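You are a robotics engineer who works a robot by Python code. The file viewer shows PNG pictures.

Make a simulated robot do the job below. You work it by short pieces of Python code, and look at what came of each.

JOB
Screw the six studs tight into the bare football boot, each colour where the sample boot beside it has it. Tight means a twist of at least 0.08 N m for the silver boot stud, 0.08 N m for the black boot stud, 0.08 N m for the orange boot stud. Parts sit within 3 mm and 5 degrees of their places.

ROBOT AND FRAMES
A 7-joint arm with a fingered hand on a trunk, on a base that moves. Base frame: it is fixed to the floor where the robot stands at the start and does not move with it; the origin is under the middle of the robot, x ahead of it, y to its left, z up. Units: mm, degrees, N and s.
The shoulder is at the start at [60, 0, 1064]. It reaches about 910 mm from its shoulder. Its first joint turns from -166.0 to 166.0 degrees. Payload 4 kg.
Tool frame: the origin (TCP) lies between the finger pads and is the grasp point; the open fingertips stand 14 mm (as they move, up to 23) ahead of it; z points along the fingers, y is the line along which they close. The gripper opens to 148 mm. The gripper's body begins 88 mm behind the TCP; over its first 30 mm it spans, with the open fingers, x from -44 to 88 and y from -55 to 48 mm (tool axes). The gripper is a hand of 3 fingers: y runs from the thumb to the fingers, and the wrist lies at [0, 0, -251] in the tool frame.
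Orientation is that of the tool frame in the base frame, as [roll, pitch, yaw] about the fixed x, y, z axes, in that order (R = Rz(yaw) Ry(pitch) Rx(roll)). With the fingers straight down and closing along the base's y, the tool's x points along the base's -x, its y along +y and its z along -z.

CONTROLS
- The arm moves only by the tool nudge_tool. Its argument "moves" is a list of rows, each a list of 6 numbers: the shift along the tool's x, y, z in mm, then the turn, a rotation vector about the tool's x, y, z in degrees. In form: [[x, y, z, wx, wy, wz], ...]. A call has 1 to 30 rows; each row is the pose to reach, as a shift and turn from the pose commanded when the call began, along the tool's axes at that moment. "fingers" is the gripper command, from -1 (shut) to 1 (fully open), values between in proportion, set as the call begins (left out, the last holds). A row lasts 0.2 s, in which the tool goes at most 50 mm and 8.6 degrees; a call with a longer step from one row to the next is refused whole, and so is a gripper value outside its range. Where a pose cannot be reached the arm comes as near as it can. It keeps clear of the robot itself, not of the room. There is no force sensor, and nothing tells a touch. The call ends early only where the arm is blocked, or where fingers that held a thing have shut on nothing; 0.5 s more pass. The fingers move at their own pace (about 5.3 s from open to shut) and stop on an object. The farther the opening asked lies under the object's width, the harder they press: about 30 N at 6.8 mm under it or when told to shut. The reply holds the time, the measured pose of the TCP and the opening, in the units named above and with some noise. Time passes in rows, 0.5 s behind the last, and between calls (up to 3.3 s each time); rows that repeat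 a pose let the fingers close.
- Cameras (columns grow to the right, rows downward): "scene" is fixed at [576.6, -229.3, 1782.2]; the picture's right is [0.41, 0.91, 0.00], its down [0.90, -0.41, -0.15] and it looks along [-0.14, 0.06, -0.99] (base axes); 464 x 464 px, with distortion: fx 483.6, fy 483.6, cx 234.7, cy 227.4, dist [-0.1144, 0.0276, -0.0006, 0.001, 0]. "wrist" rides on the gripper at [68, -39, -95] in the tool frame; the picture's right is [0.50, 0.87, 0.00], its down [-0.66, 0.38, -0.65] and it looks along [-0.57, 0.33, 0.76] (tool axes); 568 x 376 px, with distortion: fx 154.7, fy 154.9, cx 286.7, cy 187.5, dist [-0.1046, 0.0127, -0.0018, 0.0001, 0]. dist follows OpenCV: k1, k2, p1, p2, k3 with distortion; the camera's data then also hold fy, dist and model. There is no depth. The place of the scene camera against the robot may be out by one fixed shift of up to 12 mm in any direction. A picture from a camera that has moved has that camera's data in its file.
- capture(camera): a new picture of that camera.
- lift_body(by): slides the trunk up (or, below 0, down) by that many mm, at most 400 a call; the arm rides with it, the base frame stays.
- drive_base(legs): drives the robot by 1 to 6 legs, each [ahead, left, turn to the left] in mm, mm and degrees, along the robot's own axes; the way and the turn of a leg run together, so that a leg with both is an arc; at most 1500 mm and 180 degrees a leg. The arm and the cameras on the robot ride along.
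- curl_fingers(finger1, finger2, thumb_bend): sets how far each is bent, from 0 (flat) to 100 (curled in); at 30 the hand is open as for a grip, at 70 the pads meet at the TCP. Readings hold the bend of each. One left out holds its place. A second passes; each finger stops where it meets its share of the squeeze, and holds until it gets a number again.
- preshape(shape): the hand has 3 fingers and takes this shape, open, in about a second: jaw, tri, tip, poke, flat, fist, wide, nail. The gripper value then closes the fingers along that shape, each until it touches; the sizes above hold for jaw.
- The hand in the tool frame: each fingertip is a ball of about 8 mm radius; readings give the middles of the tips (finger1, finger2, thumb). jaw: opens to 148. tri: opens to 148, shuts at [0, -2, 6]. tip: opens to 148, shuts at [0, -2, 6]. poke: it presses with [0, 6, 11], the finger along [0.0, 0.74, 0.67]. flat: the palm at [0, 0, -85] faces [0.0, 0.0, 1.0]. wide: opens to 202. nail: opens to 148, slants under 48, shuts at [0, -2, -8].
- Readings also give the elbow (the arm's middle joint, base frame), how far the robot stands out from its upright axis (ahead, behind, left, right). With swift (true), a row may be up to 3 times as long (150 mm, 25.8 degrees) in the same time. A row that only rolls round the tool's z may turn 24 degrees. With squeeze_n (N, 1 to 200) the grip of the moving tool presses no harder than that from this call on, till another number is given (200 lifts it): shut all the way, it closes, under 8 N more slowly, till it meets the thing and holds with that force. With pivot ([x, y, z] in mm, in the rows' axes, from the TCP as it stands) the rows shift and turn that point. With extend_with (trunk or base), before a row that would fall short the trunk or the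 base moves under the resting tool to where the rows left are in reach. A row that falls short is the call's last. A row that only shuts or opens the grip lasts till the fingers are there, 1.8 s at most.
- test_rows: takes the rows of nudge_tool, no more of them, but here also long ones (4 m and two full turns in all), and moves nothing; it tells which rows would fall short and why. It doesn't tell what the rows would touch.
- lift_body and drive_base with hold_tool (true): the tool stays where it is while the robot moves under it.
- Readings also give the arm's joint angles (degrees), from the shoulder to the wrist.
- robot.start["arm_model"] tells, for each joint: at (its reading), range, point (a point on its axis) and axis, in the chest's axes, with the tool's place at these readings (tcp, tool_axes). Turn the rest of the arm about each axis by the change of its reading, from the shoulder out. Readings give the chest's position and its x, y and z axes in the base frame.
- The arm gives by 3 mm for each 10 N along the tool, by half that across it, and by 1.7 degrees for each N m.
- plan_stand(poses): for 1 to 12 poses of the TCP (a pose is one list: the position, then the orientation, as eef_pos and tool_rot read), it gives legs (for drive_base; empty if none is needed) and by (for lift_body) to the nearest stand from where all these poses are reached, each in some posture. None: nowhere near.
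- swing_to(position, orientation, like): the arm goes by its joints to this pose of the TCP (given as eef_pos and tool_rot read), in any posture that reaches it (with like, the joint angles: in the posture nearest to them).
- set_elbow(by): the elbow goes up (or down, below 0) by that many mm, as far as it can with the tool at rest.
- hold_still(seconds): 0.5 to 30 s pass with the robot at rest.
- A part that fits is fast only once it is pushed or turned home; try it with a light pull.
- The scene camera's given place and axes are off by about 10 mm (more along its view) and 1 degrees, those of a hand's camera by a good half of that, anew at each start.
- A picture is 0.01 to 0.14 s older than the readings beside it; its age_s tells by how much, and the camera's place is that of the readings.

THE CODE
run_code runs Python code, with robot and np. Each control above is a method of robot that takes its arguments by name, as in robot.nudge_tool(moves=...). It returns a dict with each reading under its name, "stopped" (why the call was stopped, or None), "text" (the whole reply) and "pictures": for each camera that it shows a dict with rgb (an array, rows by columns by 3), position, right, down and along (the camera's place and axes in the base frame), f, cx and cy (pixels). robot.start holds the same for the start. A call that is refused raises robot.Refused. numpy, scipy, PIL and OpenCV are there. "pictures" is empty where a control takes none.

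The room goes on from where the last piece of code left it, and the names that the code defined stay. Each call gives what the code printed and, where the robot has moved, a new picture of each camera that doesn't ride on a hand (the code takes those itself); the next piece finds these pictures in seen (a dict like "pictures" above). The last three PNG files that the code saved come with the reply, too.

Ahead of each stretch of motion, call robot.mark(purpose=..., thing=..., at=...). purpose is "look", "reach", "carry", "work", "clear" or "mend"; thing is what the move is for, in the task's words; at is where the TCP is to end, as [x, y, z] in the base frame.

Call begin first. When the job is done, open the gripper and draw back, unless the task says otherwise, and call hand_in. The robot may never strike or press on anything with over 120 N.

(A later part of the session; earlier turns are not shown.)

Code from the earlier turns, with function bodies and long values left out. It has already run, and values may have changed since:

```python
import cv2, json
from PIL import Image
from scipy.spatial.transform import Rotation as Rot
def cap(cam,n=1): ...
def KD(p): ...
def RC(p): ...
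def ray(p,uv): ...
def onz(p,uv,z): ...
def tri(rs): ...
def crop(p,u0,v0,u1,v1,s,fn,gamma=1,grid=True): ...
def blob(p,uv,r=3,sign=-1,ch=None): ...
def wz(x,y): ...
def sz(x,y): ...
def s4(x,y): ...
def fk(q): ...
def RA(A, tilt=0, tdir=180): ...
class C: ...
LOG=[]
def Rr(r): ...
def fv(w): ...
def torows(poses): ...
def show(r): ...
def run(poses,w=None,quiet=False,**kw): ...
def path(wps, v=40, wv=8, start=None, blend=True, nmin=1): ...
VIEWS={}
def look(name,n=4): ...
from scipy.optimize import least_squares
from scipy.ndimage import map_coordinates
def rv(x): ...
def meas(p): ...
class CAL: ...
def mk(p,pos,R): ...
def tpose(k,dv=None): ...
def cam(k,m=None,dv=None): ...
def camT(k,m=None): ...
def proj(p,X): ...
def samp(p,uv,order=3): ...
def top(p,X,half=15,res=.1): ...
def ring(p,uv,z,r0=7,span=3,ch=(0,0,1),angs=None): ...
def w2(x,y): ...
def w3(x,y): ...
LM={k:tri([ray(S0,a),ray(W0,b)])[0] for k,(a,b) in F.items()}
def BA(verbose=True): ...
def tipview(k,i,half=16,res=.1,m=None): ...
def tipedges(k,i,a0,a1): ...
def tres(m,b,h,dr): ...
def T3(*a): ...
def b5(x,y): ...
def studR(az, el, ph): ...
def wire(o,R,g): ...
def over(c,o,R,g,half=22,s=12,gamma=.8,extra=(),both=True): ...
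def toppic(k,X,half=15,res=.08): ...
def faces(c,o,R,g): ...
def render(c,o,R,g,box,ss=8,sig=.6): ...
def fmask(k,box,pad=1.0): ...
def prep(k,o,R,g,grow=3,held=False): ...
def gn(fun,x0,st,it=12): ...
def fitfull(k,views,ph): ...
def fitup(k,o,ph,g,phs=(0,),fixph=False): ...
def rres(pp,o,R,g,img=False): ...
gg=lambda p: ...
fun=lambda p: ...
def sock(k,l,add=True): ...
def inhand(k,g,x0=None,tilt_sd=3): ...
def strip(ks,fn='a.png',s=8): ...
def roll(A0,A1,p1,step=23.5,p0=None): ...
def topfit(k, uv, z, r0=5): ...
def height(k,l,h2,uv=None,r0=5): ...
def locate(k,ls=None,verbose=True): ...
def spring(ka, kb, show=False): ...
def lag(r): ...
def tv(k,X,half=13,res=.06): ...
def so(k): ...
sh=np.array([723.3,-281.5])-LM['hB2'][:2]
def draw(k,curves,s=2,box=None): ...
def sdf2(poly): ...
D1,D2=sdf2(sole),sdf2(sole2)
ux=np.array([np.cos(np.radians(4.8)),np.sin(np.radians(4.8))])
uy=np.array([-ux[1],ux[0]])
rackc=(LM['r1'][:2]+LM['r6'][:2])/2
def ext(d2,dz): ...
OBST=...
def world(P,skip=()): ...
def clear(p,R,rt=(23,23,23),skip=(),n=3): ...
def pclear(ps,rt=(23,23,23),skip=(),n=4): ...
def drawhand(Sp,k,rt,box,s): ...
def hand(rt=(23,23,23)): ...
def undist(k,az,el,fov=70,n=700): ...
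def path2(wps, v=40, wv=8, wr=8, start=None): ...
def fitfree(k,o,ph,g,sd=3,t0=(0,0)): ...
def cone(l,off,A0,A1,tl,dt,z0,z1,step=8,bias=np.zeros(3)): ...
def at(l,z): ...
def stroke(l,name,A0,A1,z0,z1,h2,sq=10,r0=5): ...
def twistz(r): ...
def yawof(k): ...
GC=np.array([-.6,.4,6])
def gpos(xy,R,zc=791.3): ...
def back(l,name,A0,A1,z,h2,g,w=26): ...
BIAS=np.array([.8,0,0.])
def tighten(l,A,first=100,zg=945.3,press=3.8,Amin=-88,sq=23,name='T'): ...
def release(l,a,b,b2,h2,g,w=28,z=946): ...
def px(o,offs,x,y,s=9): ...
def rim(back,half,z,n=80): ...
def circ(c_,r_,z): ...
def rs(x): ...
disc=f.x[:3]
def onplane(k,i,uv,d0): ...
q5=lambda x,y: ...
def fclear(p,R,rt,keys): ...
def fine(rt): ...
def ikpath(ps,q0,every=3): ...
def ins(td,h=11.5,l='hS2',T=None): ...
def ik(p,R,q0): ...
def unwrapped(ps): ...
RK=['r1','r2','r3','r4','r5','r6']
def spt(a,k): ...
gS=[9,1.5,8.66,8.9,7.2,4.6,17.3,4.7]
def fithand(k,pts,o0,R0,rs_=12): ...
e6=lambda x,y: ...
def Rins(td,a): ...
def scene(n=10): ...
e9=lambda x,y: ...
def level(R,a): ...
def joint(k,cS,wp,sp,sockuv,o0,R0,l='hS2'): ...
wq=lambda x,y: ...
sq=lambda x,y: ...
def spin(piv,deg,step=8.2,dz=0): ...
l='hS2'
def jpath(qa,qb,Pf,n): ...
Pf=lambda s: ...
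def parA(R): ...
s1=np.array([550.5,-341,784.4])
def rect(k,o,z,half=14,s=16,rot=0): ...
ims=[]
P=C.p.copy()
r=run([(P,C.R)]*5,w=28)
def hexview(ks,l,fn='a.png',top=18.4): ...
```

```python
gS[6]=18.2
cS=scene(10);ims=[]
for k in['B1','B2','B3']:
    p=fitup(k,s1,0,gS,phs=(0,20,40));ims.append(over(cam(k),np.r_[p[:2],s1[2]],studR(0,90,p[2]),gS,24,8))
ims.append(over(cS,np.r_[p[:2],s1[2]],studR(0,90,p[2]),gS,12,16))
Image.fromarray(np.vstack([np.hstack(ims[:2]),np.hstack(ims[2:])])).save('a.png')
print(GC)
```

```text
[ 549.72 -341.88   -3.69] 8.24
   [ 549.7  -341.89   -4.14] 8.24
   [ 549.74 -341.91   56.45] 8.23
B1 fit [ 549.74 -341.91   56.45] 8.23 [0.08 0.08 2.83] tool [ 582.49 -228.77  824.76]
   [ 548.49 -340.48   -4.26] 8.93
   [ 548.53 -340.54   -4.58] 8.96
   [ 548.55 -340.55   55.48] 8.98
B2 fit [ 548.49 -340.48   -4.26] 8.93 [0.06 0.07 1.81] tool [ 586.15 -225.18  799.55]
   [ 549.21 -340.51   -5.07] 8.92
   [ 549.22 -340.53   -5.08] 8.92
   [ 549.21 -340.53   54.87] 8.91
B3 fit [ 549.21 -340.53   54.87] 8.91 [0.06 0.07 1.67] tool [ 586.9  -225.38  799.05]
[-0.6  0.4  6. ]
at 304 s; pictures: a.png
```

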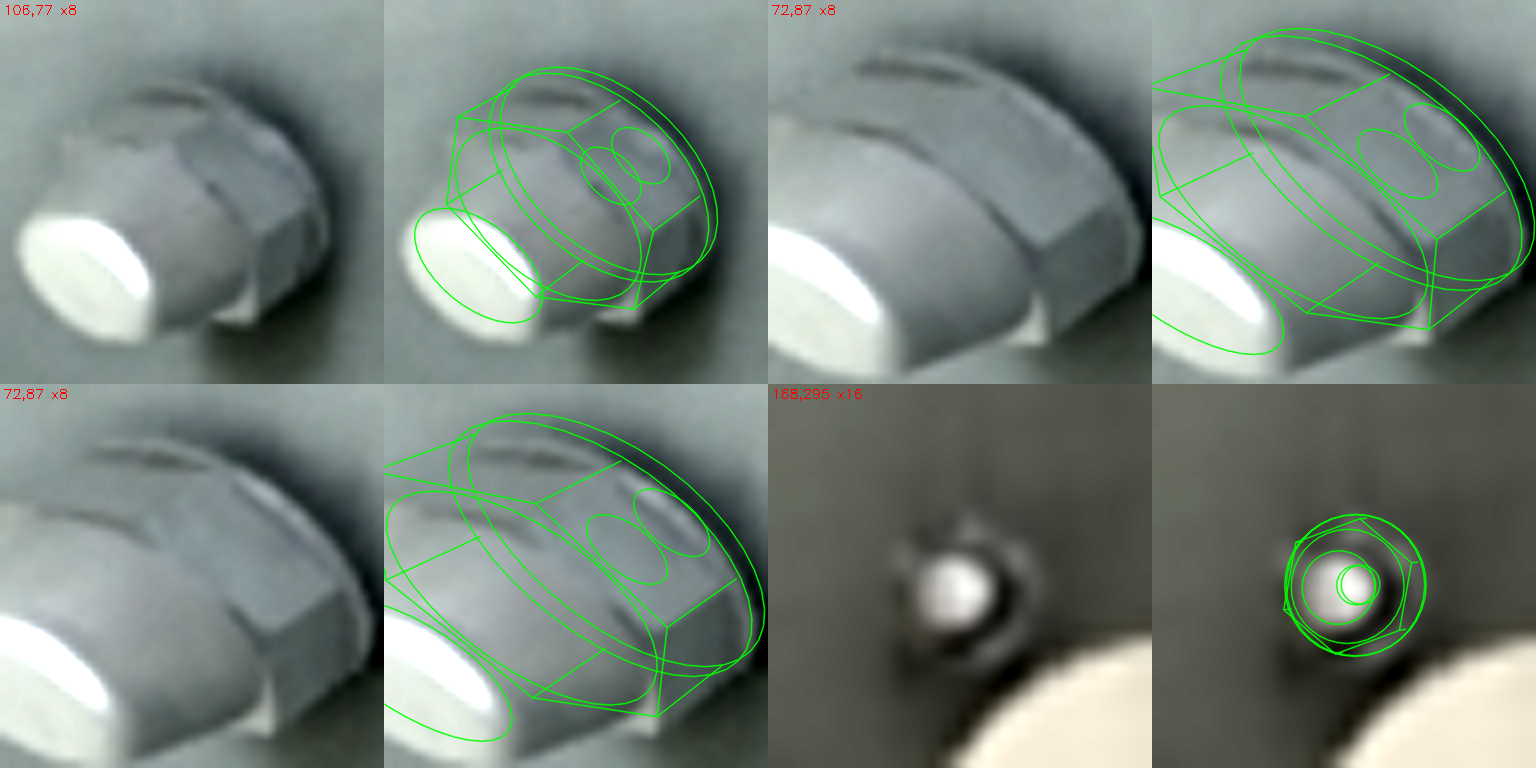

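```python
s1=np.array([550.2,-341.3,784.4]);res=[]
for A_ in range(-65,295,10):
    for tl in(10,13,16,19,22,25):
        best=None
        for td in range(120,221,10):
            R=RA(A_,tl,td);p=gpos(s1[:2],R,792.5)
            d=min(clear(p-R[:,2]*s_,R,rt=(22,22,22),skip=('s1','table'),n=1)[0] for s_ in(0,30,60))
            if best is None or d[0]>best[0][0]: best=(d,td)
        res.append((A_,tl,best))
    print(A_,[(x[1],x[2][1],x[2][0][0],x[2][0][1][:7]) for x in res[-6:]])
print(ux,uy,rackc,disc,sh)
```

```text
-65 [(10, 140, -26.0, 'wall'), (13, 150, -25.2, 'wall'), (16, 150, -22.4, 'sample'), (19, 150, -22.4, 'sample'), (22, 160, -21.2, 'wall'), (25, 160, -18.5, 'wall')]
-55 [(10, 160, -28.1, 'sample'), (13, 170, -27.2, 'wall'), (16, 170, -25.5, 'sample'), (19, 170, -24.4, 'sample'), (22, 170, -23.1, 'sample'), (25, 170, -20.9, 'sample')]
-45 [(10, 190, -28.8, 'sample'), (13, 170, -29.2, 'sample'), (16, 150, -29.5, 'sample'), (19, 180, -27.6, 'sample'), (22, 180, -24.9, 'sample'), (25, 180, -22.1, 'sample')]
-35 [(10, 210, -30.9, 'sample'), (13, 170, -27.9, 'sample'), (16, 150, -25.9, 'sample'), (19, 140, -24.1, 'sample'), (22, 130, -21.3, 'sample'), (25, 130, -20.9, 'sample')]
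-25 [(10, 130, -24.9, 'sample'), (13, 130, -21.9, 'sample'), (16, 130, -19.0, 'sample'), (19, 140, -20.9, 'sample'), (22, 150, -18.7, 'sample'), (25, 150, -16.0, 'sample')]
-15 [(10, 130, -17.6, 'sample'), (13, 150, -17.3, 'sample'), (16, 170, -15.9, 'sample'), (19, 170, -13.6, 'sample'), (22, 170, -10.8, 'sample'), (25, 170, -8.6, 'sample')]
-5 [(10, 200, -14.4, 'sample'), (13, 200, -13.5, 'wall'), (16, 190, -13.5, 'sample'), (19, 190, -12.1, 'sample'), (22, 190, -10.9, 'wall'), (25, 190, -11.4, 'wall')]
5 [(10, 220, -19.4, 'wall'), (13, 210, -19.2, 'sample'), (16, 150, -20.4, 'sample'), (19, 200, -20.7, 'sample'), (22, 200, -18.8, 'wall'), (25, 190, -19.5, 'sample')]
15 [(10, 190, -22.3, 'sample'), (13, 180, -20.3, 'sample'), (16, 160, -20.4, 'sample'), (19, 120, -19.3, 'sample'), (22, 120, -13.4, 'sample'), (25, 120, -8.4, 'sample')]
25 [(10, 120, -20.8, 'sample'), (13, 120, -15.6, 'sample'), (16, 130, -12.4, 'sample'), (19, 130, -7.9, 'sample'), (22, 140, -6.7, 'sample'), (25, 140, -2.4, 'sample')]
35 [(10, 140, -12.3, 'sample'), (13, 150, -9.4, 'sample'), (16, 150, -5.9, 'sample'), (19, 150, -5.3, 'sample'), (22, 160, -3.9, 'sample'), (25, 160, -0.9, 'sample')]
45 [(10, 170, -9.2, 'sample'), (13, 170, -9.0, 'sample'), (16, 180, -7.2, 'sample'), (19, 180, -5.4, 'sample'), (22, 180, -3.9, 'sample'), (25, 190, -1.2, 'sample')]
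55 [(10, 210, -13.3, 'sample'), (13, 200, -13.1, 'sample'), (16, 200, -11.1, 'sample'), (19, 190, -11.5, 'sample'), (22, 190, -9.5, 'sample'), (25, 190, -7.5, 'sample')]
65 [(10, 220, -21.2, 'sample'), (13, 210, -20.4, 'sample'), (16, 200, -20.2, 'sample'), (19, 200, -17.7, 'sample'), (22, 190, -17.8, 'sample'), (25, 190, -15.8, 'sample')]
75 [(10, 220, -26.9, 'sample'), (13, 220, -28.2, 'wall'), (16, 210, -25.8, 'sample'), (19, 200, -24.9, 'sample'), (22, 200, -21.9, 'sample'), (25, 190, -20.3, 'sample')]
85 [(10, 210, -31.0, 'sample'), (13, 120, -27.5, 'sample'), (16, 140, -25.6, 'sample'), (19, 130, -23.2, 'sample'), (22, 130, -20.7, 'sample'), (25, 120, -18.3, 'sample')]
95 [(10, 130, -23.7, 'sample'), (13, 130, -20.7, 'sample'), (16, 130, -18.4, 'sample'), (19, 120, -15.7, 'sample'), (22, 120, -13.7, 'sample'), (25, 120, -12.4, 'sample')]
105 [(10, 120, -17.4, 'sample'), (13, 120, -15.0, 'sample'), (16, 120, -13.2, 'sample'), (19, 140, -10.5, 'sample'), (22, 120, -8.2, 'sample'), (25, 120, -5.6, 'sample')]
115 [(10, 160, -9.3, 'sample'), (13, 150, -6.6, 'sample'), (16, 140, -4.2, 'sample'), (19, 140, -2.0, 'sample'), (22, 130, 0.3, 'sample'), (25, 130, 2.7, 'sample')]
125 [(10, 180, -4.1, 'sample'), (13, 170, 0.1, 'sample'), (16, 160, 2.7, 'sample'), (19, 160, 4.8, 'wall'), (22, 150, 8.5, 'rack'), (25, 140, 7.3, 'rack')]
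135 [(10, 200, -2.4, 'sample'), (13, 180, 1.4, 'sample'), (16, 170, 5.0, 'sample'), (19, 160, 8.2, 'sample'), (22, 160, 11.6, 'wall'), (25, 160, 12.9, 'rack')]
145 [(10, 200, -2.4, 'sample'), (13, 190, 2.6, 'sample'), (16, 180, 7.3, 'sample'), (19, 180, 10.8, 'wall'), (22, 170, 11.9, 'sample'), (25, 170, 13.0, 'sample')]
155 [(10, 200, -1.9, 'sample'), (13, 190, 2.7, 'sample'), (16, 190, 4.7, 'wall'), (19, 180, 4.6, 'sample'), (22, 180, 6.0, 'sample'), (25, 180, 7.6, 'sample')]
165 [(10, 200, -4.1, 'sample'), (13, 190, -4.5, 'sample'), (16, 190, -3.5, 'sample'), (19, 190, -1.9, 'sample'), (22, 190, -0.1, 'sample'), (25, 190, 0.3, 'wall')]
175 [(10, 210, -12.3, 'sample'), (13, 200, -11.6, 'sample'), (16, 200, -10.6, 'wall'), (19, 190, -10.7, 'sample'), (22, 190, -8.6, 'sample'), (25, 190, -6.4, 'sample')]
185 [(10, 220, -20.2, 'sample'), (13, 210, -19.5, 'sample'), (16, 200, -19.1, 'sample'), (19, 200, -16.6, 'sample'), (22, 190, -16.8, 'sample'), (25, 190, -14.6, 'sample')]
195 [(10, 220, -26.7, 'sample'), (13, 210, -27.2, 'sample'), (16, 210, -25.1, 'wall'), (19, 200, -23.7, 'sample'), (22, 200, -20.8, 'sample'), (25, 190, -19.2, 'sample')]
205 [(10, 220, -29.8, 'sample'), (13, 160, -27.1, 'sample'), (16, 140, -25.4, 'sample'), (19, 130, -23.4, 'sample'), (22, 130, -20.8, 'sample'), (25, 120, -18.7, 'sample')]
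215 [(10, 160, -24.0, 'sample'), (13, 140, -21.1, 'sample'), (16, 130, -18.6, 'sample'), (19, 120, -16.3, 'sample'), (22, 120, -14.0, 'sample'), (25, 120, -12.8, 'sample')]
225 [(10, 120, -17.0, 'sample'), (13, 120, -14.8, 'sample'), (16, 120, -13.5, 'sample'), (19, 140, -11.4, 'sample'), (22, 120, -8.9, 'sample'), (25, 120, -6.5, 'sample')]
235 [(10, 140, -12.2, 'wall'), (13, 140, -8.2, 'wall'), (16, 140, -5.1, 'sample'), (19, 140, -2.8, 'sample'), (22, 130, -0.6, 'sample'), (25, 130, 0.0, 'rack')]
245 [(10, 120, -17.1, 'sample'), (13, 130, -13.4, 'wall'), (16, 130, -8.5, 'wall'), (19, 130, -3.5, 'wall'), (22, 130, 0.5, 'sample'), (25, 130, 4.4, 'sample')]
255 [(10, 120, -22.5, 'wall'), (13, 120, -16.8, 'wall'), (16, 120, -11.9, 'sample'), (19, 120, -9.0, 'sample'), (22, 130, -4.1, 'wall'), (25, 130, 1.0, 'wall')]
265 [(10, 120, -26.1, 'wall'), (13, 120, -20.4, 'wall'), (16, 120, -14.6, 'wall'), (19, 130, -12.5, 'wall'), (22, 130, -7.3, 'wall'), (25, 130, -6.3, 'sample')]
275 [(10, 120, -27.3, 'wall'), (13, 120, -21.5, 'wall'), (16, 130, -18.7, 'wall'), (19, 130, -15.1, 'sample'), (22, 140, -13.6, 'wall'), (25, 140, -9.0, 'wall')]
285 [(10, 120, -25.8, 'wall'), (13, 130, -22.4, 'wall'), (16, 140, -21.0, 'wall'), (19, 140, -18.3, 'sample'), (22, 140, -17.6, 'sample'), (25, 150, -14.6, 'wall')]
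[0.99649286 0.08367784] [-0.08367784  0.99649286] [ 475.49974392 -212.66754165] [ 610.7867134  -151.52976046   44.62115276] [  12.54987739 -164.74116841]
at 304 s; pictures: none, as the robot has not moved
```

```python
for A_,tl,td in[(140,18,170),(140,19,170),(140,20,168),(140,20,172),(138,20,166),(142,19,174),(142,20,174),(136,20,164)]:
    R=RA(A_,tl,td);p=gpos(s1[:2],R,794.5)
    print(A_,tl,td,fclear(p,R,(21.5,21.5,21.5),['sample','wall','rack','table','sampledisc','s1']))
Ag,tg,dg=140,19.5,171
Rg=RA(Ag,tg,dg);pg=gpos(s1[:2],Rg,794.5)+[1,1,.5];ph_=pg-Rg[:,2]*32
wps=[(C.p+[0,0,24],-44,0,dg),(np.array([570,-150,995.]),-20,0,dg),(np.array([505,-215,1000.]),50,6,dg),(np.array([470,-285,950.]),115,15,dg),(np.array([480,-325,890.]),Ag,tg,dg),(ph_+[-22,2,22],Ag,tg,dg)]
ps=path2(wps,v=30,wv=16,wr=16,start=(C.p,-44,0,dg));ps+=[(ph_+[-11,1,12],Rg),(ph_+[-4,0,5],Rg),(ph_,Rg)]
print(len(ps),pclear(ps[2:],n=8))
print(robot.test_rows(moves=unwrapped(ps))['text']);ikpath(ps,C.r['joint angles'],3)
```

```text
140 18 170 {'sample': (9.0, 'body'), 'wall': (12.5, 'f1k'), 'rack': (19.8, 'f2l0'), 'table': (-0.8, 'f2l0'), 'sampledisc': (17.3, 'f0l0'), 's1': (2.2, 'f1l0')}
140 19 170 {'sample': (10.7, 'body'), 'wall': (12.8, 'f1k'), 'rack': (19.6, 'f2l0'), 'table': (-1.1, 'f2l0'), 'sampledisc': (17.3, 'f0l0'), 's1': (2.1, 'f1l0')}
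140 20 168 {'sample': (11.9, 'body'), 'wall': (13.7, 'f1k'), 'rack': (19.2, 'f2l0'), 'table': (-1.3, 'f2l0'), 'sampledisc': (17.2, 'f0l0'), 's1': (2.0, 'f1l0')}
140 20 172 {'sample': (13.0, 'body'), 'wall': (12.4, 'f1k'), 'rack': (19.3, 'f2l0'), 'table': (-1.6, 'f2l0'), 'sampledisc': (17.4, 'f0l0'), 's1': (2.1, 'f1l0')}
138 20 166 {'sample': (11.4, 'body'), 'wall': (13.1, 'f1k'), 'rack': (18.1, 'f2l0'), 'table': (-1.3, 'f2l0'), 'sampledisc': (16.5, 'f0l0'), 's1': (2.0, 'f1l0')}
142 19 174 {'sample': (11.5, 'body'), 'wall': (12.8, 'f1k'), 'rack': (20.7, 'f2l0'), 'table': (-1.2, 'f2l0'), 'sampledisc': (18.1, 'f0l0'), 's1': (2.1, 'f1l0')}
142 20 174 {'sample': (13.3, 'body'), 'wall': (13.0, 'f1k'), 'rack': (20.5, 'f2l0'), 'table': (-1.6, 'f2l0'), 'sampledisc': (18.1, 'f0l0'), 's1': (2.1, 'f1l0')}
136 20 164 {'sample': (11.0, 'body'), 'wall': (12.6, 'f1k'), 'rack': (17.0, 'f2l0'), 'table': (-1.3, 'f2l0'), 'sampledisc': (15.8, 'f0l0'), 's1': (2.0, 'f1l0')}
19 [(0.6, 'hS2', 0), (2.8, 'boot', 0), (13.6, 'wall', 16), (14.9, 'sample', 16), (18.0, 's1', 16), (27.6, 'rack', 16), (28.9, 'table', 16), (42.6, 'sampledisc', 16)]
every row is in reach
fingertips at the last pose, as now bent (base frame): [[542.0, -319.0, 826.0], [556.0, -354.0, 832.0], [521.0, -348.0, 819.0]]
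0 [-22.  54. -67.  79.  50.  79. 119.] 0.0 elbow [ 441.   75. 1250.]
3 [-19.  43. -63.  84.  40.  75.  74.] 0.0 elbow [ 408.   50. 1298.]
6 [-13.  32. -55.  95.  31.  64.  23.] 0.0 elbow [ 364.   14. 1340.]
9 [  2.  26. -42. 104.  31.  50. -33.] 0.0 elbow [ 341.  -31. 1354.]
12 [ 22.  30. -26. 106.  40.  37. -85.] 0.0 elbow [ 346.  -88. 1338.]
15 [ 27.  41. -19.  98.  44.  33. -96.] 0.0 elbow [ 382. -123. 1296.]
18 [ 27.  46. -19.  93.  45.  33. -94.] 0.0 elbow [ 399. -130. 1275.]
at 304 s; pictures: scene
```

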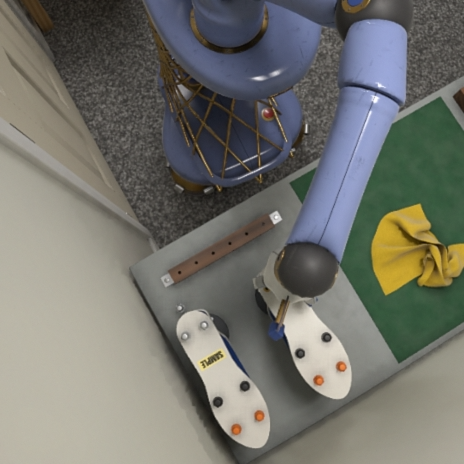

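```python
wps=[(C.p+[0,0,22],-36,0,dg),(np.array([570,-150,995.]),-15,0,dg),(np.array([505,-215,1000.]),45,6,dg),(np.array([470,-280,950.]),105,14,dg),(np.array([482,-322,885.]),Ag,tg,dg)]
ps=path2(wps,v=22,wv=8.4,wr=8.4,start=(C.p,-44,0,dg));ps+=[(ph_+[-38,6,38],Rg),(ph_+[-22,2,22],Rg),(ph_+[-11,1,12],Rg),(ph_+[-4,0,5],Rg),(ph_,Rg)]
print(len(ps),pclear(ps,n=6))
assert len(ps)<=30
robot.mark(purpose='reach',thing='silver boot stud',at=pg.round().tolist())
r=run(ps,w=26)
look('G0',8);locate('G0',RK)
p=fitup('G0',s1,55,gS)
Image.fromarray(over(cam('G0'),np.r_[p[:2],s1[2]],studR(0,90,p[2]),gS,24,12)).save('a.png')
Image.fromarray(cv2.resize(np.clip(VIEWS['G0']['rgb'],0,255).astype(np.uint8),None,fx=2,fy=2,interpolation=cv2.INTER_CUBIC)).save('b.png')
```

```text
29 [(3.5, 'hS2', 0), (5.6, 'boot', 0), (13.6, 'wall', 28), (14.9, 'sample', 28), (18.0, 's1', 28), (27.6, 'rack', 28)]
t 310.3 pos [538.0, -339.6, 832.1] err [-0.1 -1.7  1.5] rerr [-0.18 -0.05  0.11] w 27.6 tips [[17.9, 9.5, 5.0], [-18.0, 10.8, 6.5], [0.0, -21.0, 6.3]] q [26.3, 45.5, -19.5, 93.4, 45.8, 33.2, -95.3] stop None
G0 used ['r1'] tool [ 537.5  -338.83  831.94] corr [-0.63  1.19 -0.45] vs cmd [-0.62 -0.94  1.33] res 0.7
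G0 fit [ 549.83 -341.6    52.94] 9.18 [0.13 0.12 7.54] tool [ 537.5  -338.83  831.94]
at 310 s; pictures: scene, a.png, b.png
```

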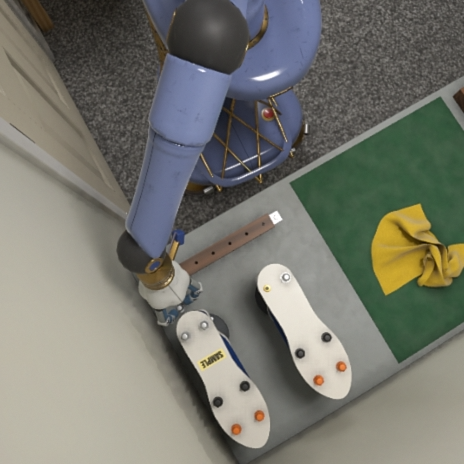

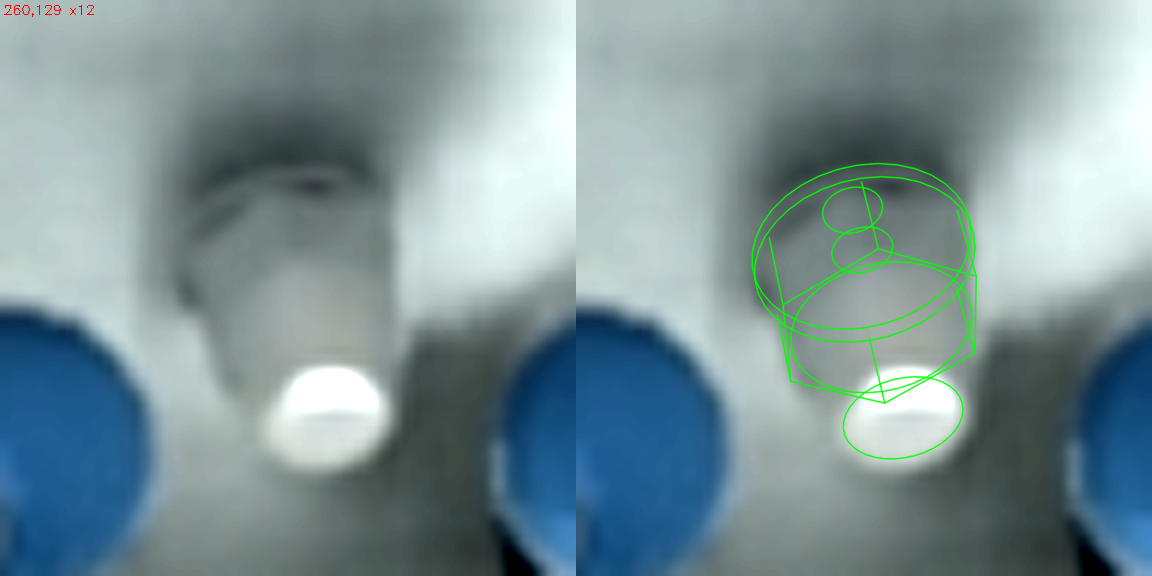

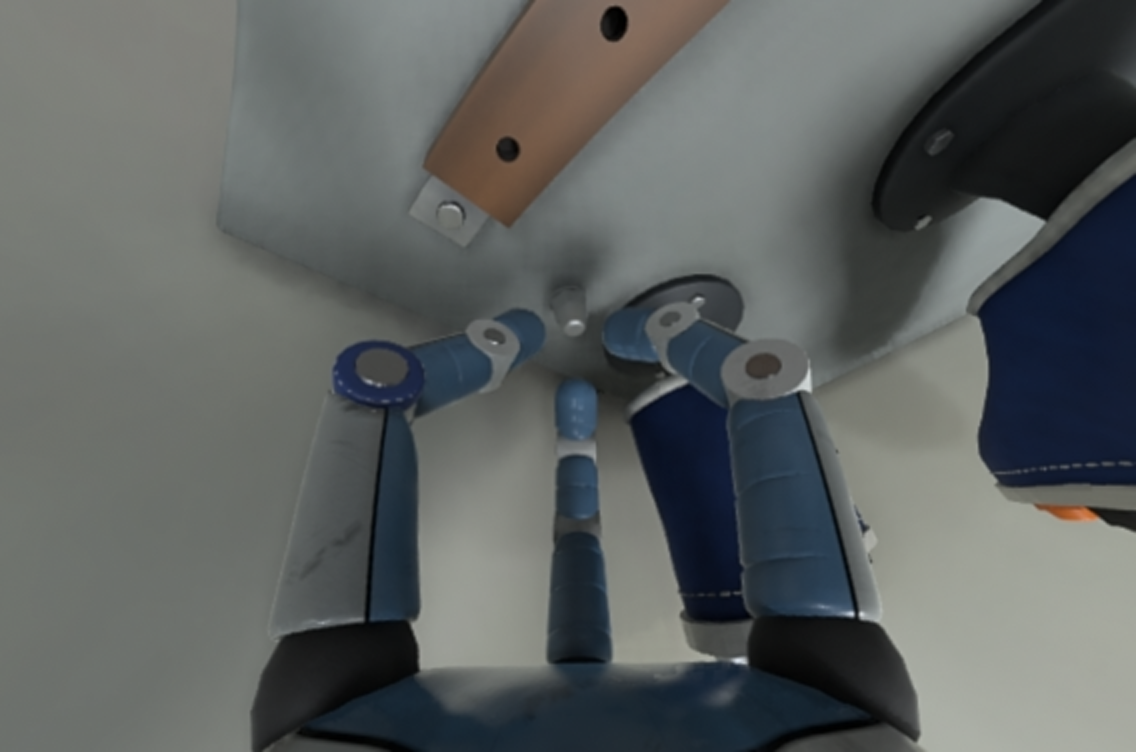

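```python
s1[:2]=[550.0,-341.7]
pg=gpos(s1[:2],Rg,794.3)+[.6,.9,-.6]+1.1*np.array([np.cos(np.radians(145)),np.sin(np.radians(145)),0])
r=run([(C.p+(pg-C.p)*f,Rg) for f in(.2,.5,.78,.94,1)])
look('G1',8);locate('G1',RK)
p=fitup('G1',s1,55,gS)
t,R=tpose('G1');T=np.array(r['fingertips'])@R.T+t;print((T-np.r_[p[:2],s1[2]]).round(1),np.hypot(*(T[:,:2]-p[:2]).T).round(1))
Image.fromarray(over(cam('G1'),np.r_[p[:2],s1[2]],studR(0,90,p[2]),gS,24,12)).save('a.png')
```

```text
t 311.6 pos [546.6, -342.8, 801.4] err [-0.6 -3.4  2.3] rerr [-0.18 -0.05  0.11] w 27.5 tips [[17.9, 9.5, 5.0], [-18.0, 10.8, 6.5], [-0.7, -21.9, 4.7]] q [27.6, 49.9, -17.3, 90.9, 47.0, 30.9, -96.2] stop None
G1 used [] tool [ 547.38 -343.04  801.17] corr [0. 0. 0.] vs cmd [ 0.2  -3.61  2.03] res 0
G1 fit [ 549.25 -342.04   67.17] 7.89 [0.13 0.12 1.98] tool [ 547.38 -343.04  801.17]
[[  2.6  18.8  11.9]
 [ 15.6 -14.4  16.8]
 [-19.6  -9.6   6.1]] [19.  21.2 21.8]
at 312 s; pictures: scene, a.png
```

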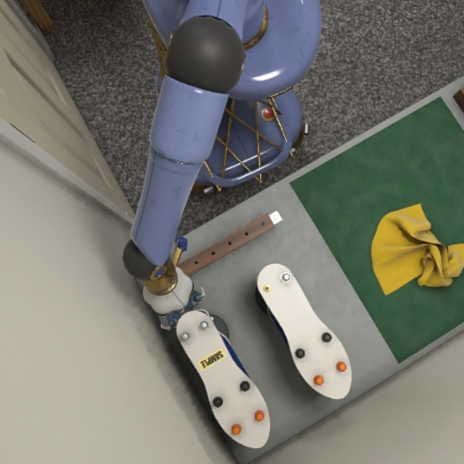

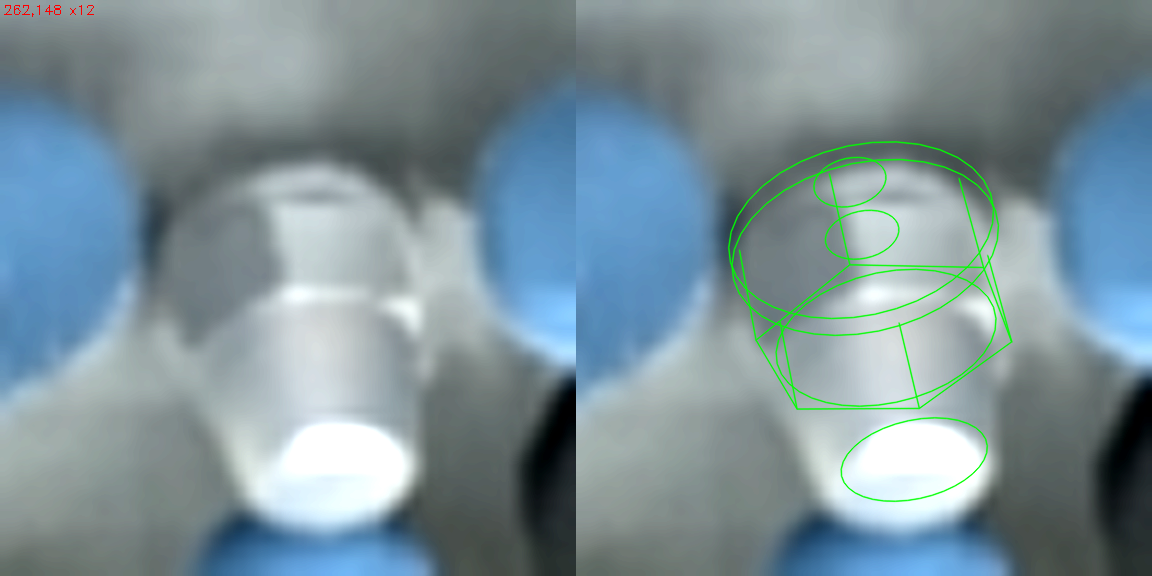

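```python
for k in['G0','G1']:
    CAL.v.pop(k,None);c=cam(k)
    for l_ in['r1','r2']:
        u0=proj(c,LM[l_])[0];print(k,l_,u0.round(2))
        if u0[1]>6:
            u1=blob(c,u0,6,ch=[1,0,0]);print('   ',u1,ring(c,u1,LM[l_][2],3.4,1.5,ch=(1,0,0)))
Image.fromarray(cv2.resize(np.clip(VIEWS['G1']['rgb'],0,255).astype(np.uint8),None,fx=2,fy=2,interpolation=cv2.INTER_CUBIC)).save('b.png')
cS=scene(6);crop(cS,120,230,240,350,8,'c.png');print(tpose('G0')[0],tpose('G1')[0],C.p)
```

```text
G0 r1 [254.13  71.58]
    [253.85179645  74.32838761] (array([253.48571525,  74.37476214]), np.float64(3.3943433582064846), np.float64(0.011754985223731307))
G0 r2 [307.23   7.98]
    [308.05483296   9.27782098] (array([306.55732405,  11.74023234]), np.float64(3.4216225777619678), np.float64(0.02321246533949939))
G1 r1 [246.34  77.04]
    [249.15594237  81.66030098] (array([245.11032768,  82.04027555]), np.float64(3.4507637953846184), np.float64(0.04747625114625964))
G1 r2 [325.79 -19.62]
[ 538.12798958 -340.02152256  832.38387344] [ 547.38008691 -343.04111319  801.16855721] [ 547.17595981 -339.43449423  799.14196766]
at 312 s; pictures: b.png, c.png
```

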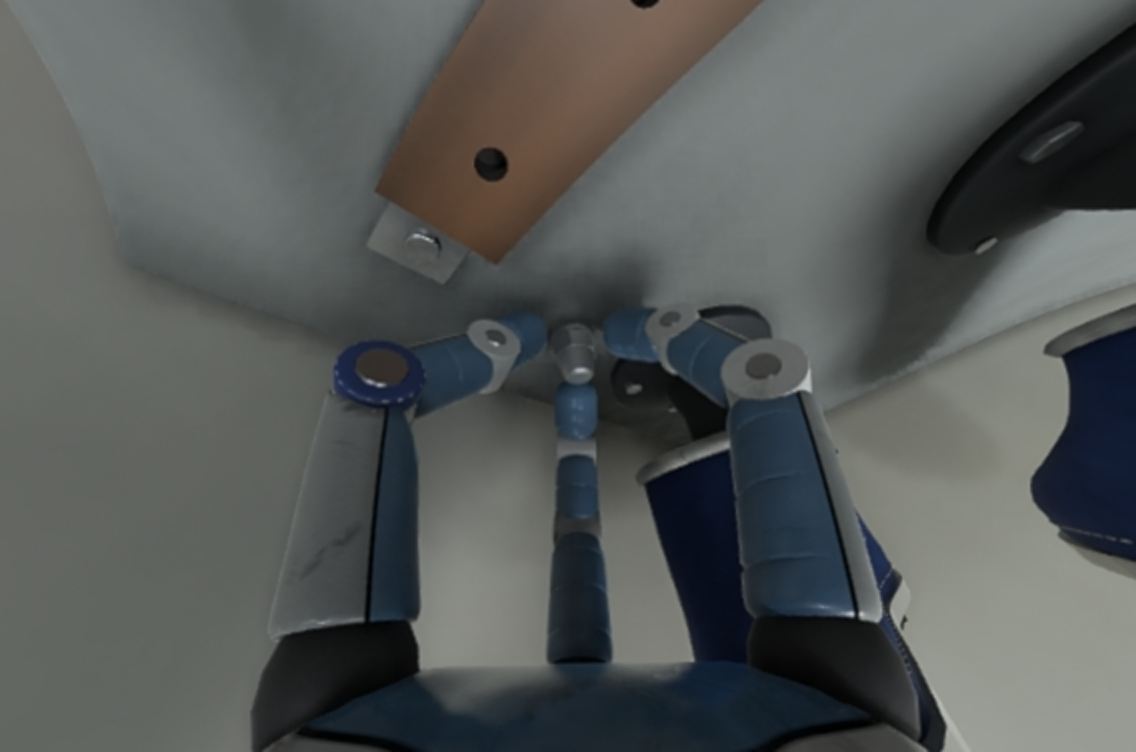

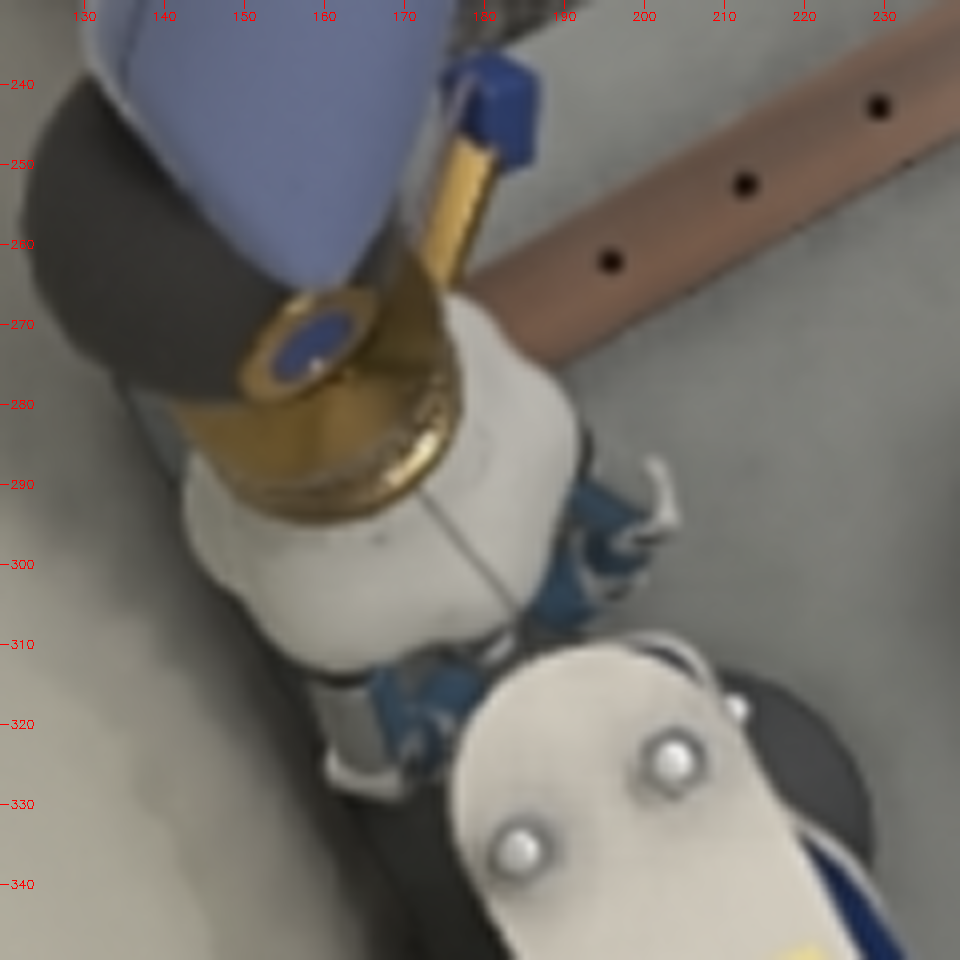

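```python
U=lambda x,y,u0,v0,s=12:np.array([u0+x/s-.5,v0+y/s-.5])
def rs(x):
    c0=cam('G0',dv=np.r_[x[:3],0,0,0]);c1=cam('G1',dv=np.r_[x[3:6],0,0,0]);top=np.r_[x[6:8],784.4+x[8]];o=np.r_[x[6:8],784.4]
    return np.r_[(proj(c0,LM['r1'])[0]-[253.49,74.37])/.3,(proj(c0,LM['r2'])[0]-[306.56,11.74])/.6,(proj(c1,LM['r1'])[0]-[245.11,82.04])/.3,
      (proj(c0,top)[0]-U(327,420,260,129))/.3,(proj(c1,top)[0]-U(326,476,262,148))/.3,
      (proj(c1,o+spt(x[9],'t'))[0]-U(285,288,262,148))/.5,(proj(c1,o+spt(x[9]+60,'t'))[0]-U(190,347,262,148))/.5,(proj(c1,o+spt(x[9]-60,'t'))[0]-U(418,298,262,148))/.5,(proj(c1,o+spt(x[9],'f'))[0]-U(267,195,262,148))/.5,
      x[:6]/1.,(x[8]-18)/.6]
f=least_squares(rs,np.r_[np.zeros(6),s1[:2],18,150]);x=f.x;print(x.round(2),f.fun.round(1))
CAL.v['G0']=np.r_[x[:3],0,0,0];CAL.v['G1']=np.r_[x[3:6],0,0,0]
t,R=tpose('G1');T=np.array(r['fingertips'])@R.T+t;o=np.r_[x[6:8],784.4];print(t-C.p,(T-o).round(1),np.hypot(*(T[:,:2]-o[:2]).T).round(1),'grip centre',(t+R@[0,0,6]-o).round(2))
Image.fromarray(over(cam('G1'),o,studR(0,90,x[9]+30),gS,24,12)).save('a.png')
```

```text
[-6.9000e-01  1.1600e+00 -6.2000e-01 -9.4000e-01  1.8700e+00  6.0000e-02
  5.5009e+02 -3.4201e+02  1.7750e+01  1.4825e+02] [ 0.6  0.  -0.3 -0.5 -0.2 -0.2 -0.6  0.   1.2  0.   0.7 -0.6 -1.3  0.6
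 -0.9  0.3  0.3 -0.2 -0.7  1.2 -0.6 -0.9  1.9  0.1 -0.4]
[-0.73397963 -1.73285121  2.09004362] [[  0.8  20.6  11.9]
 [ 13.8 -12.5  16.8]
 [-21.3  -7.8   6.1]] [20.7 18.6 22.7] grip centre [-1.66  0.51 11.18]
at 312 s; pictures: a.png
```

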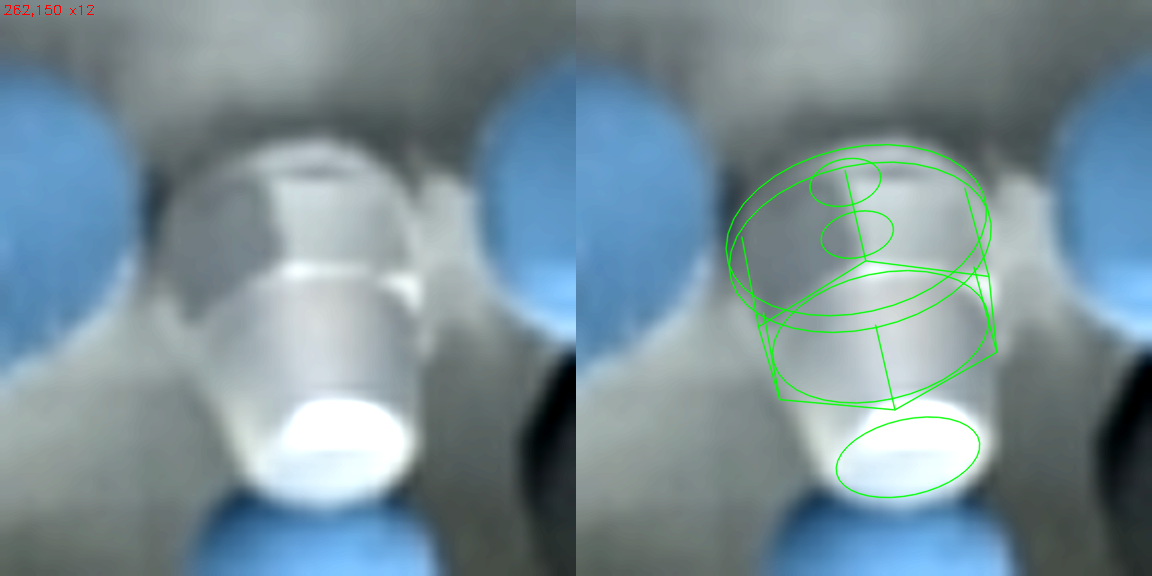

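```python
o_b=o.copy();R_b=studR(0,90,x[9]+30)
r=run([(C.p,C.R)],w=0,squeeze_n=7);lag(r)
look('G2',8);CAL.v['G2']=np.r_[tpose('G1')[0]-tpose('G2',np.zeros(6))[0],0,0,0]
Image.fromarray(over(cam('G2'),o_b,R_b,gS,24,12)).save('a.png')
```

```text
t 312.9 pos [548.0, -342.0, 800.1] err [ 0.8 -2.6  1. ] rerr [-0.18 -0.05  0.01] w 13.6 tips [[11.9, 7.1, 5.6], [-12.6, 7.4, 6.6], [-0.5, -14.3, 6.1]] q [27.7, 49.9, -17.2, 91.0, 47.2, 30.7, -96.4] stop None
  lag [ 0.8 -0.4 -2. ] mean -0.5 r [13.9 14.6 14.3]
at 313 s; pictures: scene, a.png
```

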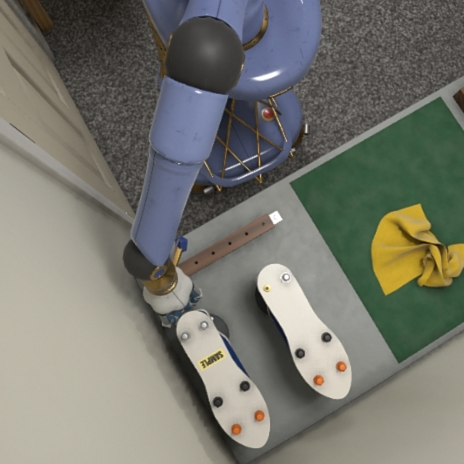

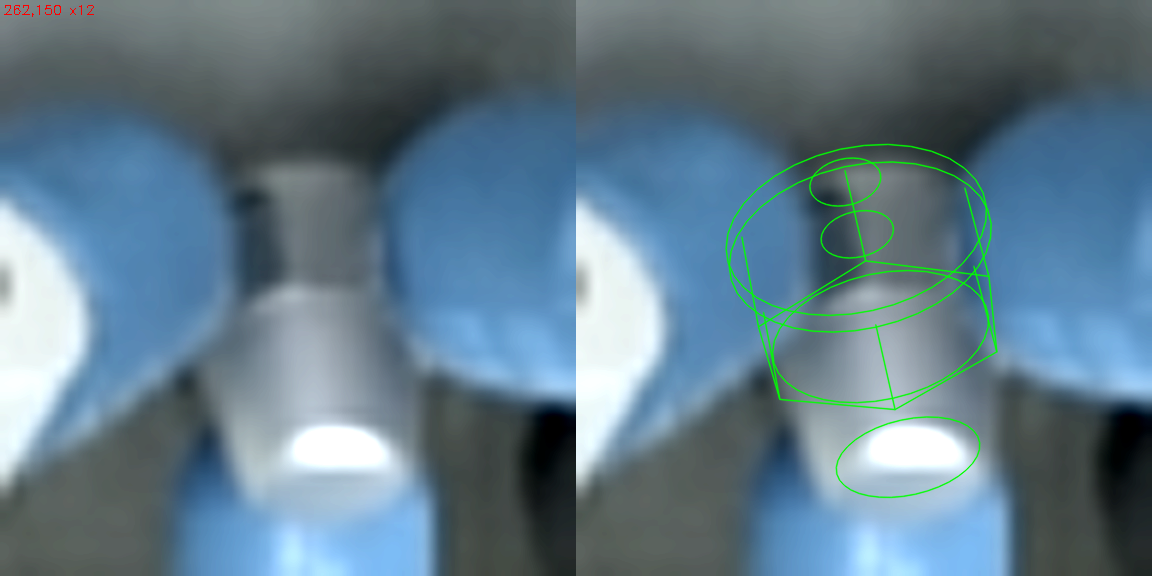

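```python
c=cam('G2');u0=proj(c,LM['r1'])[0];print(u0,ring(c,u0,LM['r1'][2],3.4,1.5,ch=(1,0,0)))
a=VIEWS['G1']['rgb'].mean(2).astype(np.uint8);b=VIEWS['G2']['rgb'].mean(2).astype(np.uint8)
P0=np.array([[245,82],[211,122],[188,95],[249,131],[222,141],[317,194],[492,122],[525,71]],np.float32)[:,None]
P1,st,_=cv2.calcOpticalFlowPyrLK(a,b,P0,None,winSize=(15,15),maxLevel=1);print((P1-P0)[:,0].round(2).tolist())
c1=cam('G1');X=[]
for u,z in zip(P0[:,0],[791.3,786,791.3,791.3,782,787,787,787]):
    o_,d_=ray(c1,u.astype(float));X.append(o_+d_*(z-o_[2])/d_[2])
X=np.array(X);f=least_squares(lambda x:(proj(cam('G2',dv=np.r_[x,0,0,0]),X)-P1[:,0]).ravel(),CAL.v['G2'][:3],loss='cauchy',f_scale=.3);CAL.v['G2']=np.r_[f.x,0,0,0];print('moved',tpose('G2')[0]-tpose('G1')[0],f.fun.round(1))
t,R=tpose('G2');ph=x[9]+30
R0=R.T@np.eye(3);o0=R.T@(o_b-t)
pts=[((0,'p'),U(327,478,262,150),.3),((x[9],'t'),U(287,288,262,150),.4),((x[9],'f'),U(268,193,262,150),.4)]
oh,Rh=fithand('G2',pts,o0,R0,4);print('base',t+R@oh,(R@Rh)[:,2])
Image.fromarray(np.hstack([crop(VIEWS[k],240,140,330,210,6,None) for k in('G0','G1','G2')])).save('a.png')
l='hS1';OBST.pop('s1',None)
for A_ in range(270,70,-15):
    R=RA(A_,19.5,A_+31);p=LM[l]+[0,0,3.3]-R@oh
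    print(A_,fclear(p,R,(14.3,14.3,14.3),['hS2','boot','sample']))
```

```text
[244.88769019  82.1052982 ] (array([244.98148172,  82.86844641]), np.float64(3.4945519103507925), np.float64(0.009827143950792872))
[[-0.12999999523162842, 0.7900000214576721], [-0.14000000059604645, 1.340000033378601], [-0.4000000059604645, 1.2000000476837158], [-0.07000000029802322, 0.6399999856948853], [-0.33000001311302185, 1.7899999618530273], [-0.05999999865889549, 0.7799999713897705], [0.9900000095367432, 0.5699999928474426], [2.869999885559082, -0.1899999976158142]]
moved [ 0.02631101 -0.04745838 -0.97291595] [ 0.   0.2 -0.2 -0.2 -0.3 -0.   0.1  0.5  0.2 -0.7  0.4 -0.1  0.2 -0.2
 -0.1  0.1]
o [ 1.3 -2.2 13.6] axis [-0.175  0.285 -0.942] change [ 0.5 -0.6 -2.5 -0.4  0.5  0.2] sd [0.7 0.7 0.7 2.7 3.  2.2] res 0.1 tips [[2.3, 13.8, 8.4], [10.7, -9.0, 11.8], [-12.6, -5.4, 4.0]]
base [ 548.58693084 -341.57190496  786.54457734] [-0.0034628  -0.01125031  0.99993072]
270 {'hS2': (2.9, 'f1l0'), 'boot': (-2.6, 'f2l0'), 'sample': (72.4, 'f2k')}
255 {'hS2': (5.3, 'f1l0'), 'boot': (-2.6, 'f2l0'), 'sample': (63.4, 'f2k')}
240 {'hS2': (9.0, 'f1l0'), 'boot': (-2.6, 'f2l0'), 'sample': (58.4, 'f2k')}
225 {'hS2': (13.1, 'f1l0'), 'boot': (-2.6, 'f2l0'), 'sample': (57.4, 'f2k')}
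210 {'hS2': (13.8, 'f0l0'), 'boot': (-2.6, 'f2l0'), 'sample': (59.1, 'f2l2')}
195 {'hS2': (9.7, 'f0l0'), 'boot': (-2.6, 'f2l0'), 'sample': (63.1, 'f2k')}
180 {'hS2': (3.9, 'f0l0'), 'boot': (-2.6, 'f2l0'), 'sample': (72.1, 'f2k')}
165 {'hS2': (-1.8, 'f0l0'), 'boot': (-2.6, 'f2l0'), 'sample': (84.9, 'f2k')}
150 {'hS2': (-4.7, 'f0l0'), 'boot': (-2.6, 'f2l0'), 'sample': (92.3, 'f1l0')}
135 {'hS2': (-3.6, 'f0l0'), 'boot': (-2.6, 'f2l0'), 'sample': (88.4, 'f1l0')}
120 {'hS2': (1.0, 'f0l0'), 'boot': (-2.6, 'f2l0'), 'sample': (85.7, 'f1l0')}
105 {'hS2': (7.5, 'f0l0'), 'boot': (-2.6, 'f2l0'), 'sample': (84.8, 'f1l0')}
90 {'hS2': (11.6, 'f2l0'), 'boot': (-2.6, 'f2l0'), 'sample': (85.7, 'f1l0')}
75 {'hS2': (4.4, 'f2l0'), 'boot': (-2.6, 'f2l0'), 'sample': (88.1, 'f1l0')}
at 313 s; pictures: a.png
```

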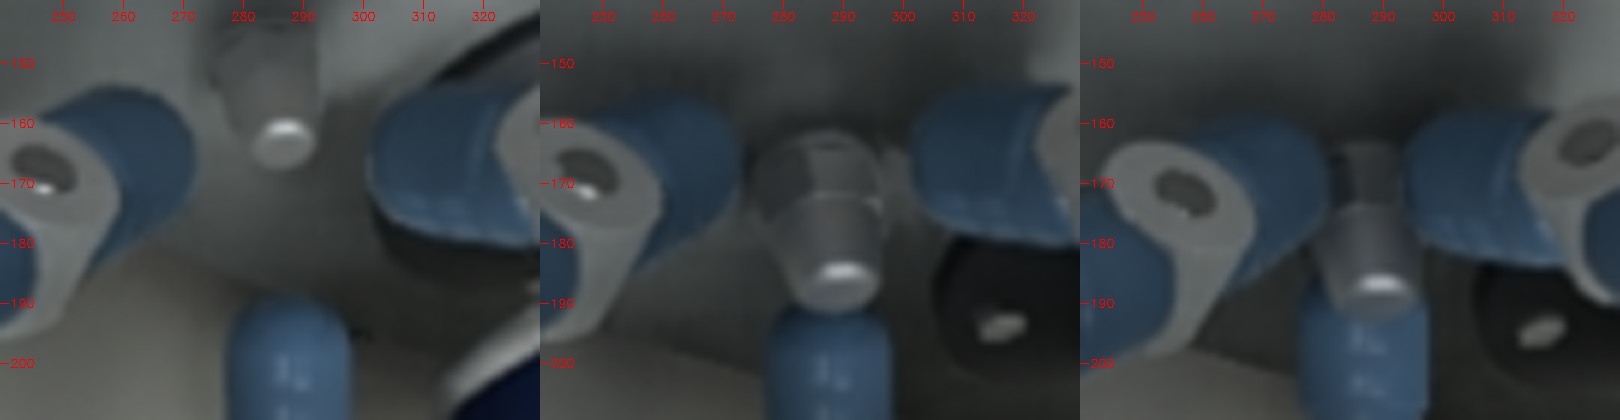

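```python
for az in range(150,346,15):
    rr=np.arange(5,45,.25);P=LM[l][:2]+rr[:,None]*[np.cos(np.radians(az)),np.sin(np.radians(az))]
    d=map_coordinates(D1,[(P[:,1]+500)*2,(P[:,0]-250)*2],order=1);print(az,rr[np.argmax(d>0)],end=' | ')
t,R=tpose('G2');oh=R.T@(o_b+[.4,-.3,.3]-t);Rh=R.T.copy();print(oh)
Ai=244;Rin=RA(Ai,19.5,Ai+31);B=np.array([1.1,1.3,.4]);pin=LM[l]+[0,0,4.7]-Rin@oh+B
wps=[(C.p+[-4,0,12],Ag,tg,dg),(ph_+[-22,2,22],Ag,tg,dg),(np.array([482,-322,890.]),Ag,tg,dg),(np.array([485,-275,955.]),165,19.5,190),(np.array([540,-205,985.]),215,19.5,245),(pin+[-3,-2,32],Ai,19.5,Ai+31)]
ps=path2(wps,v=28,wv=8.4,wr=8.4,start=(C.p,Ag,tg,dg))+[(pin+[0,0,24],Rin)]
print(len(ps),pclear(ps[1:],rt=(14.5,)*3,n=6))
print(robot.test_rows(moves=unwrapped(ps+[(pin,Rin)]))['text']);qq=ikpath(ps,C.r['joint angles'],3)
ikpath(cone(l,oh,Ai,180,19.5,31,3.3,3.3),qq,2)
```

```text
150 42.0 | 165 36.5 | 180 30.25 | 195 25.25 | 210 20.25 | 225 18.0 | 240 15.25 | 255 14.75 | 270 14.25 | 285 14.25 | 300 15.25 | 315 18.75 | 330 24.5 | 345 39.75 | [ 0.29513623 -1.35469579 16.04690943]
20 [(2.4, 'table', 0), (12.7, 'wall', 0), (13.1, 'sample', 0), (19.3, 'rack', 0), (21.2, 'sampledisc', 0), (21.6, 'hS2', 18)]
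every row is in reach
fingertips at the last pose, as now bent (base frame): [[576.0, -176.0, 944.0], [596.0, -162.0, 948.0], [597.0, -185.0, 940.0]]
0 [ 27.  48. -18.  92.  47.  32. -96.] 0.0 elbow [ 407. -135. 1262.]
3 [ 26.  36. -21. 103.  43.  34. -96.] 0.0 elbow [ 364. -111. 1317.]
6 [  25.   27.  -21.  105.   36.   42. -105.] 0.0 elbow [ 326.  -88. 1350.]
9 [  25.   26.  -17.   99.   30.   52. -118.] 0.0 elbow [ 325.  -85. 1352.]
12 [  26.   30.  -12.   89.   27.   64. -131.] 0.0 elbow [ 344.  -94. 1338.]
15 [  26.   37.   -7.   76.   23.   74. -144.] 0.0 elbow [ 374. -105. 1312.]
18 [  25.   46.   -3.   60.   19.   85. -155.] 0.0 elbow [ 410. -113. 1272.]
19 [  24.   47.   -3.   60.   19.   84. -155.] 0.0 elbow [ 413. -113. 1269.]
0 [  24.   46.   -4.   67.   21.   77. -150.] 0.0 elbow [ 409. -112. 1274.]
2 [  23.   41.   -7.   75.   26.   70. -139.] 0.0 elbow [ 395. -102. 1293.]
4 [  21.   37.  -10.   82.   29.   62. -127.] 0.0 elbow [ 383.  -88. 1311.]
6 [  17.   34.  -13.   89.   32.   54. -114.] 0.0 elbow [ 372.  -72. 1325.]
7 [  15.   32.  -15.   92.   32.   51. -107.] 0.0 elbow [ 367.  -63. 1330.]
at 313 s; pictures: scene
```

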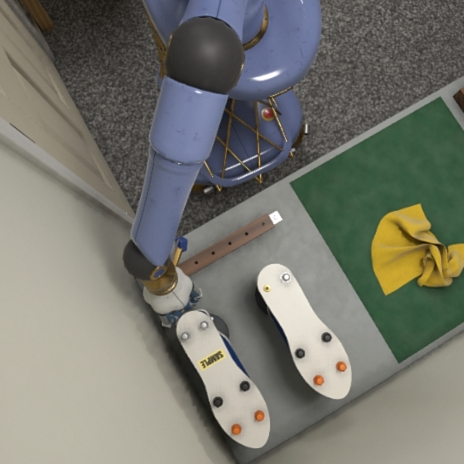

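```python
Ai=240;Rin=RA(Ai,19.5,Ai+31);pin=LM[l]+[0,0,4.7]-Rin@oh+B
wps=[(ph_+[-22,2,22],Ag,tg,dg),(np.array([482,-322,890.]),Ag,tg,dg),(np.array([485,-275,955.]),165,19.5,190),(np.array([540,-205,988.]),215,19.5,245),(pin+[-4,-3,32],Ai,19.5,Ai+31)]
p0=C.p+[-5,0,14]
ps=[(C.p+[-.5,0,4],C.R),(p0,C.R)]+path2(wps,v=28,wv=8.4,wr=8.4,start=(p0,Ag,tg,dg))+[(pin+[-1,-1,24],Rin),(pin+[0,0,18],Rin)]
print(len(ps),pclear(ps[1:],rt=(14.5,)*3,n=6))
robot.mark(purpose='carry',thing='silver boot stud',at=pin.round().tolist())
r=run(ps);lag(r)
look('G3',8);t,R=locate('G3',['hS1'])
ringw=[LM[l]+np.c_[rr*np.cos(np.linspace(0,2*np.pi,40)),rr*np.sin(np.linspace(0,2*np.pi,40)),np.zeros(40)] for rr in(2.8,7)]
cS=scene(6)
a=over(cam('G3'),t+R@oh,R@Rh@R_b,gS,30,10,extra=ringw);b=over(cS,t+R@oh,R@Rh@R_b,gS,20,15)
Image.fromarray(np.vstack([a,b])).save('a.png')
```

```text
22 [(2.2, 'table', 0), (12.5, 'wall', 0), (12.8, 'sample', 0), (17.7, 'hS2', 20), (19.0, 'boot', 20), (19.6, 'rack', 0)]
t 317.8 pos [590.2, -175.5, 968.0] err [-0.  -0.1 -0.6] rerr [-0.38  0.26  0.18] w 14.0 tips [[12.5, 7.0, 6.3], [-12.4, 6.8, 6.2], [-0.5, -14.3, 6.1]] q [24.2, 45.6, -3.7, 63.0, 19.5, 81.5, -151.7] stop None
  lag [-0.8  1.3 -2. ] mean -0.5 r [14.3 14.1 14.3]
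G3 used ['hS1'] tool [ 590.28 -175.38  967.88] corr [ 0.1  -0.04 -0.  ] vs cmd [ 0.04  0.02 -0.71] res 0.1
at 318 s; pictures: scene, a.png
```

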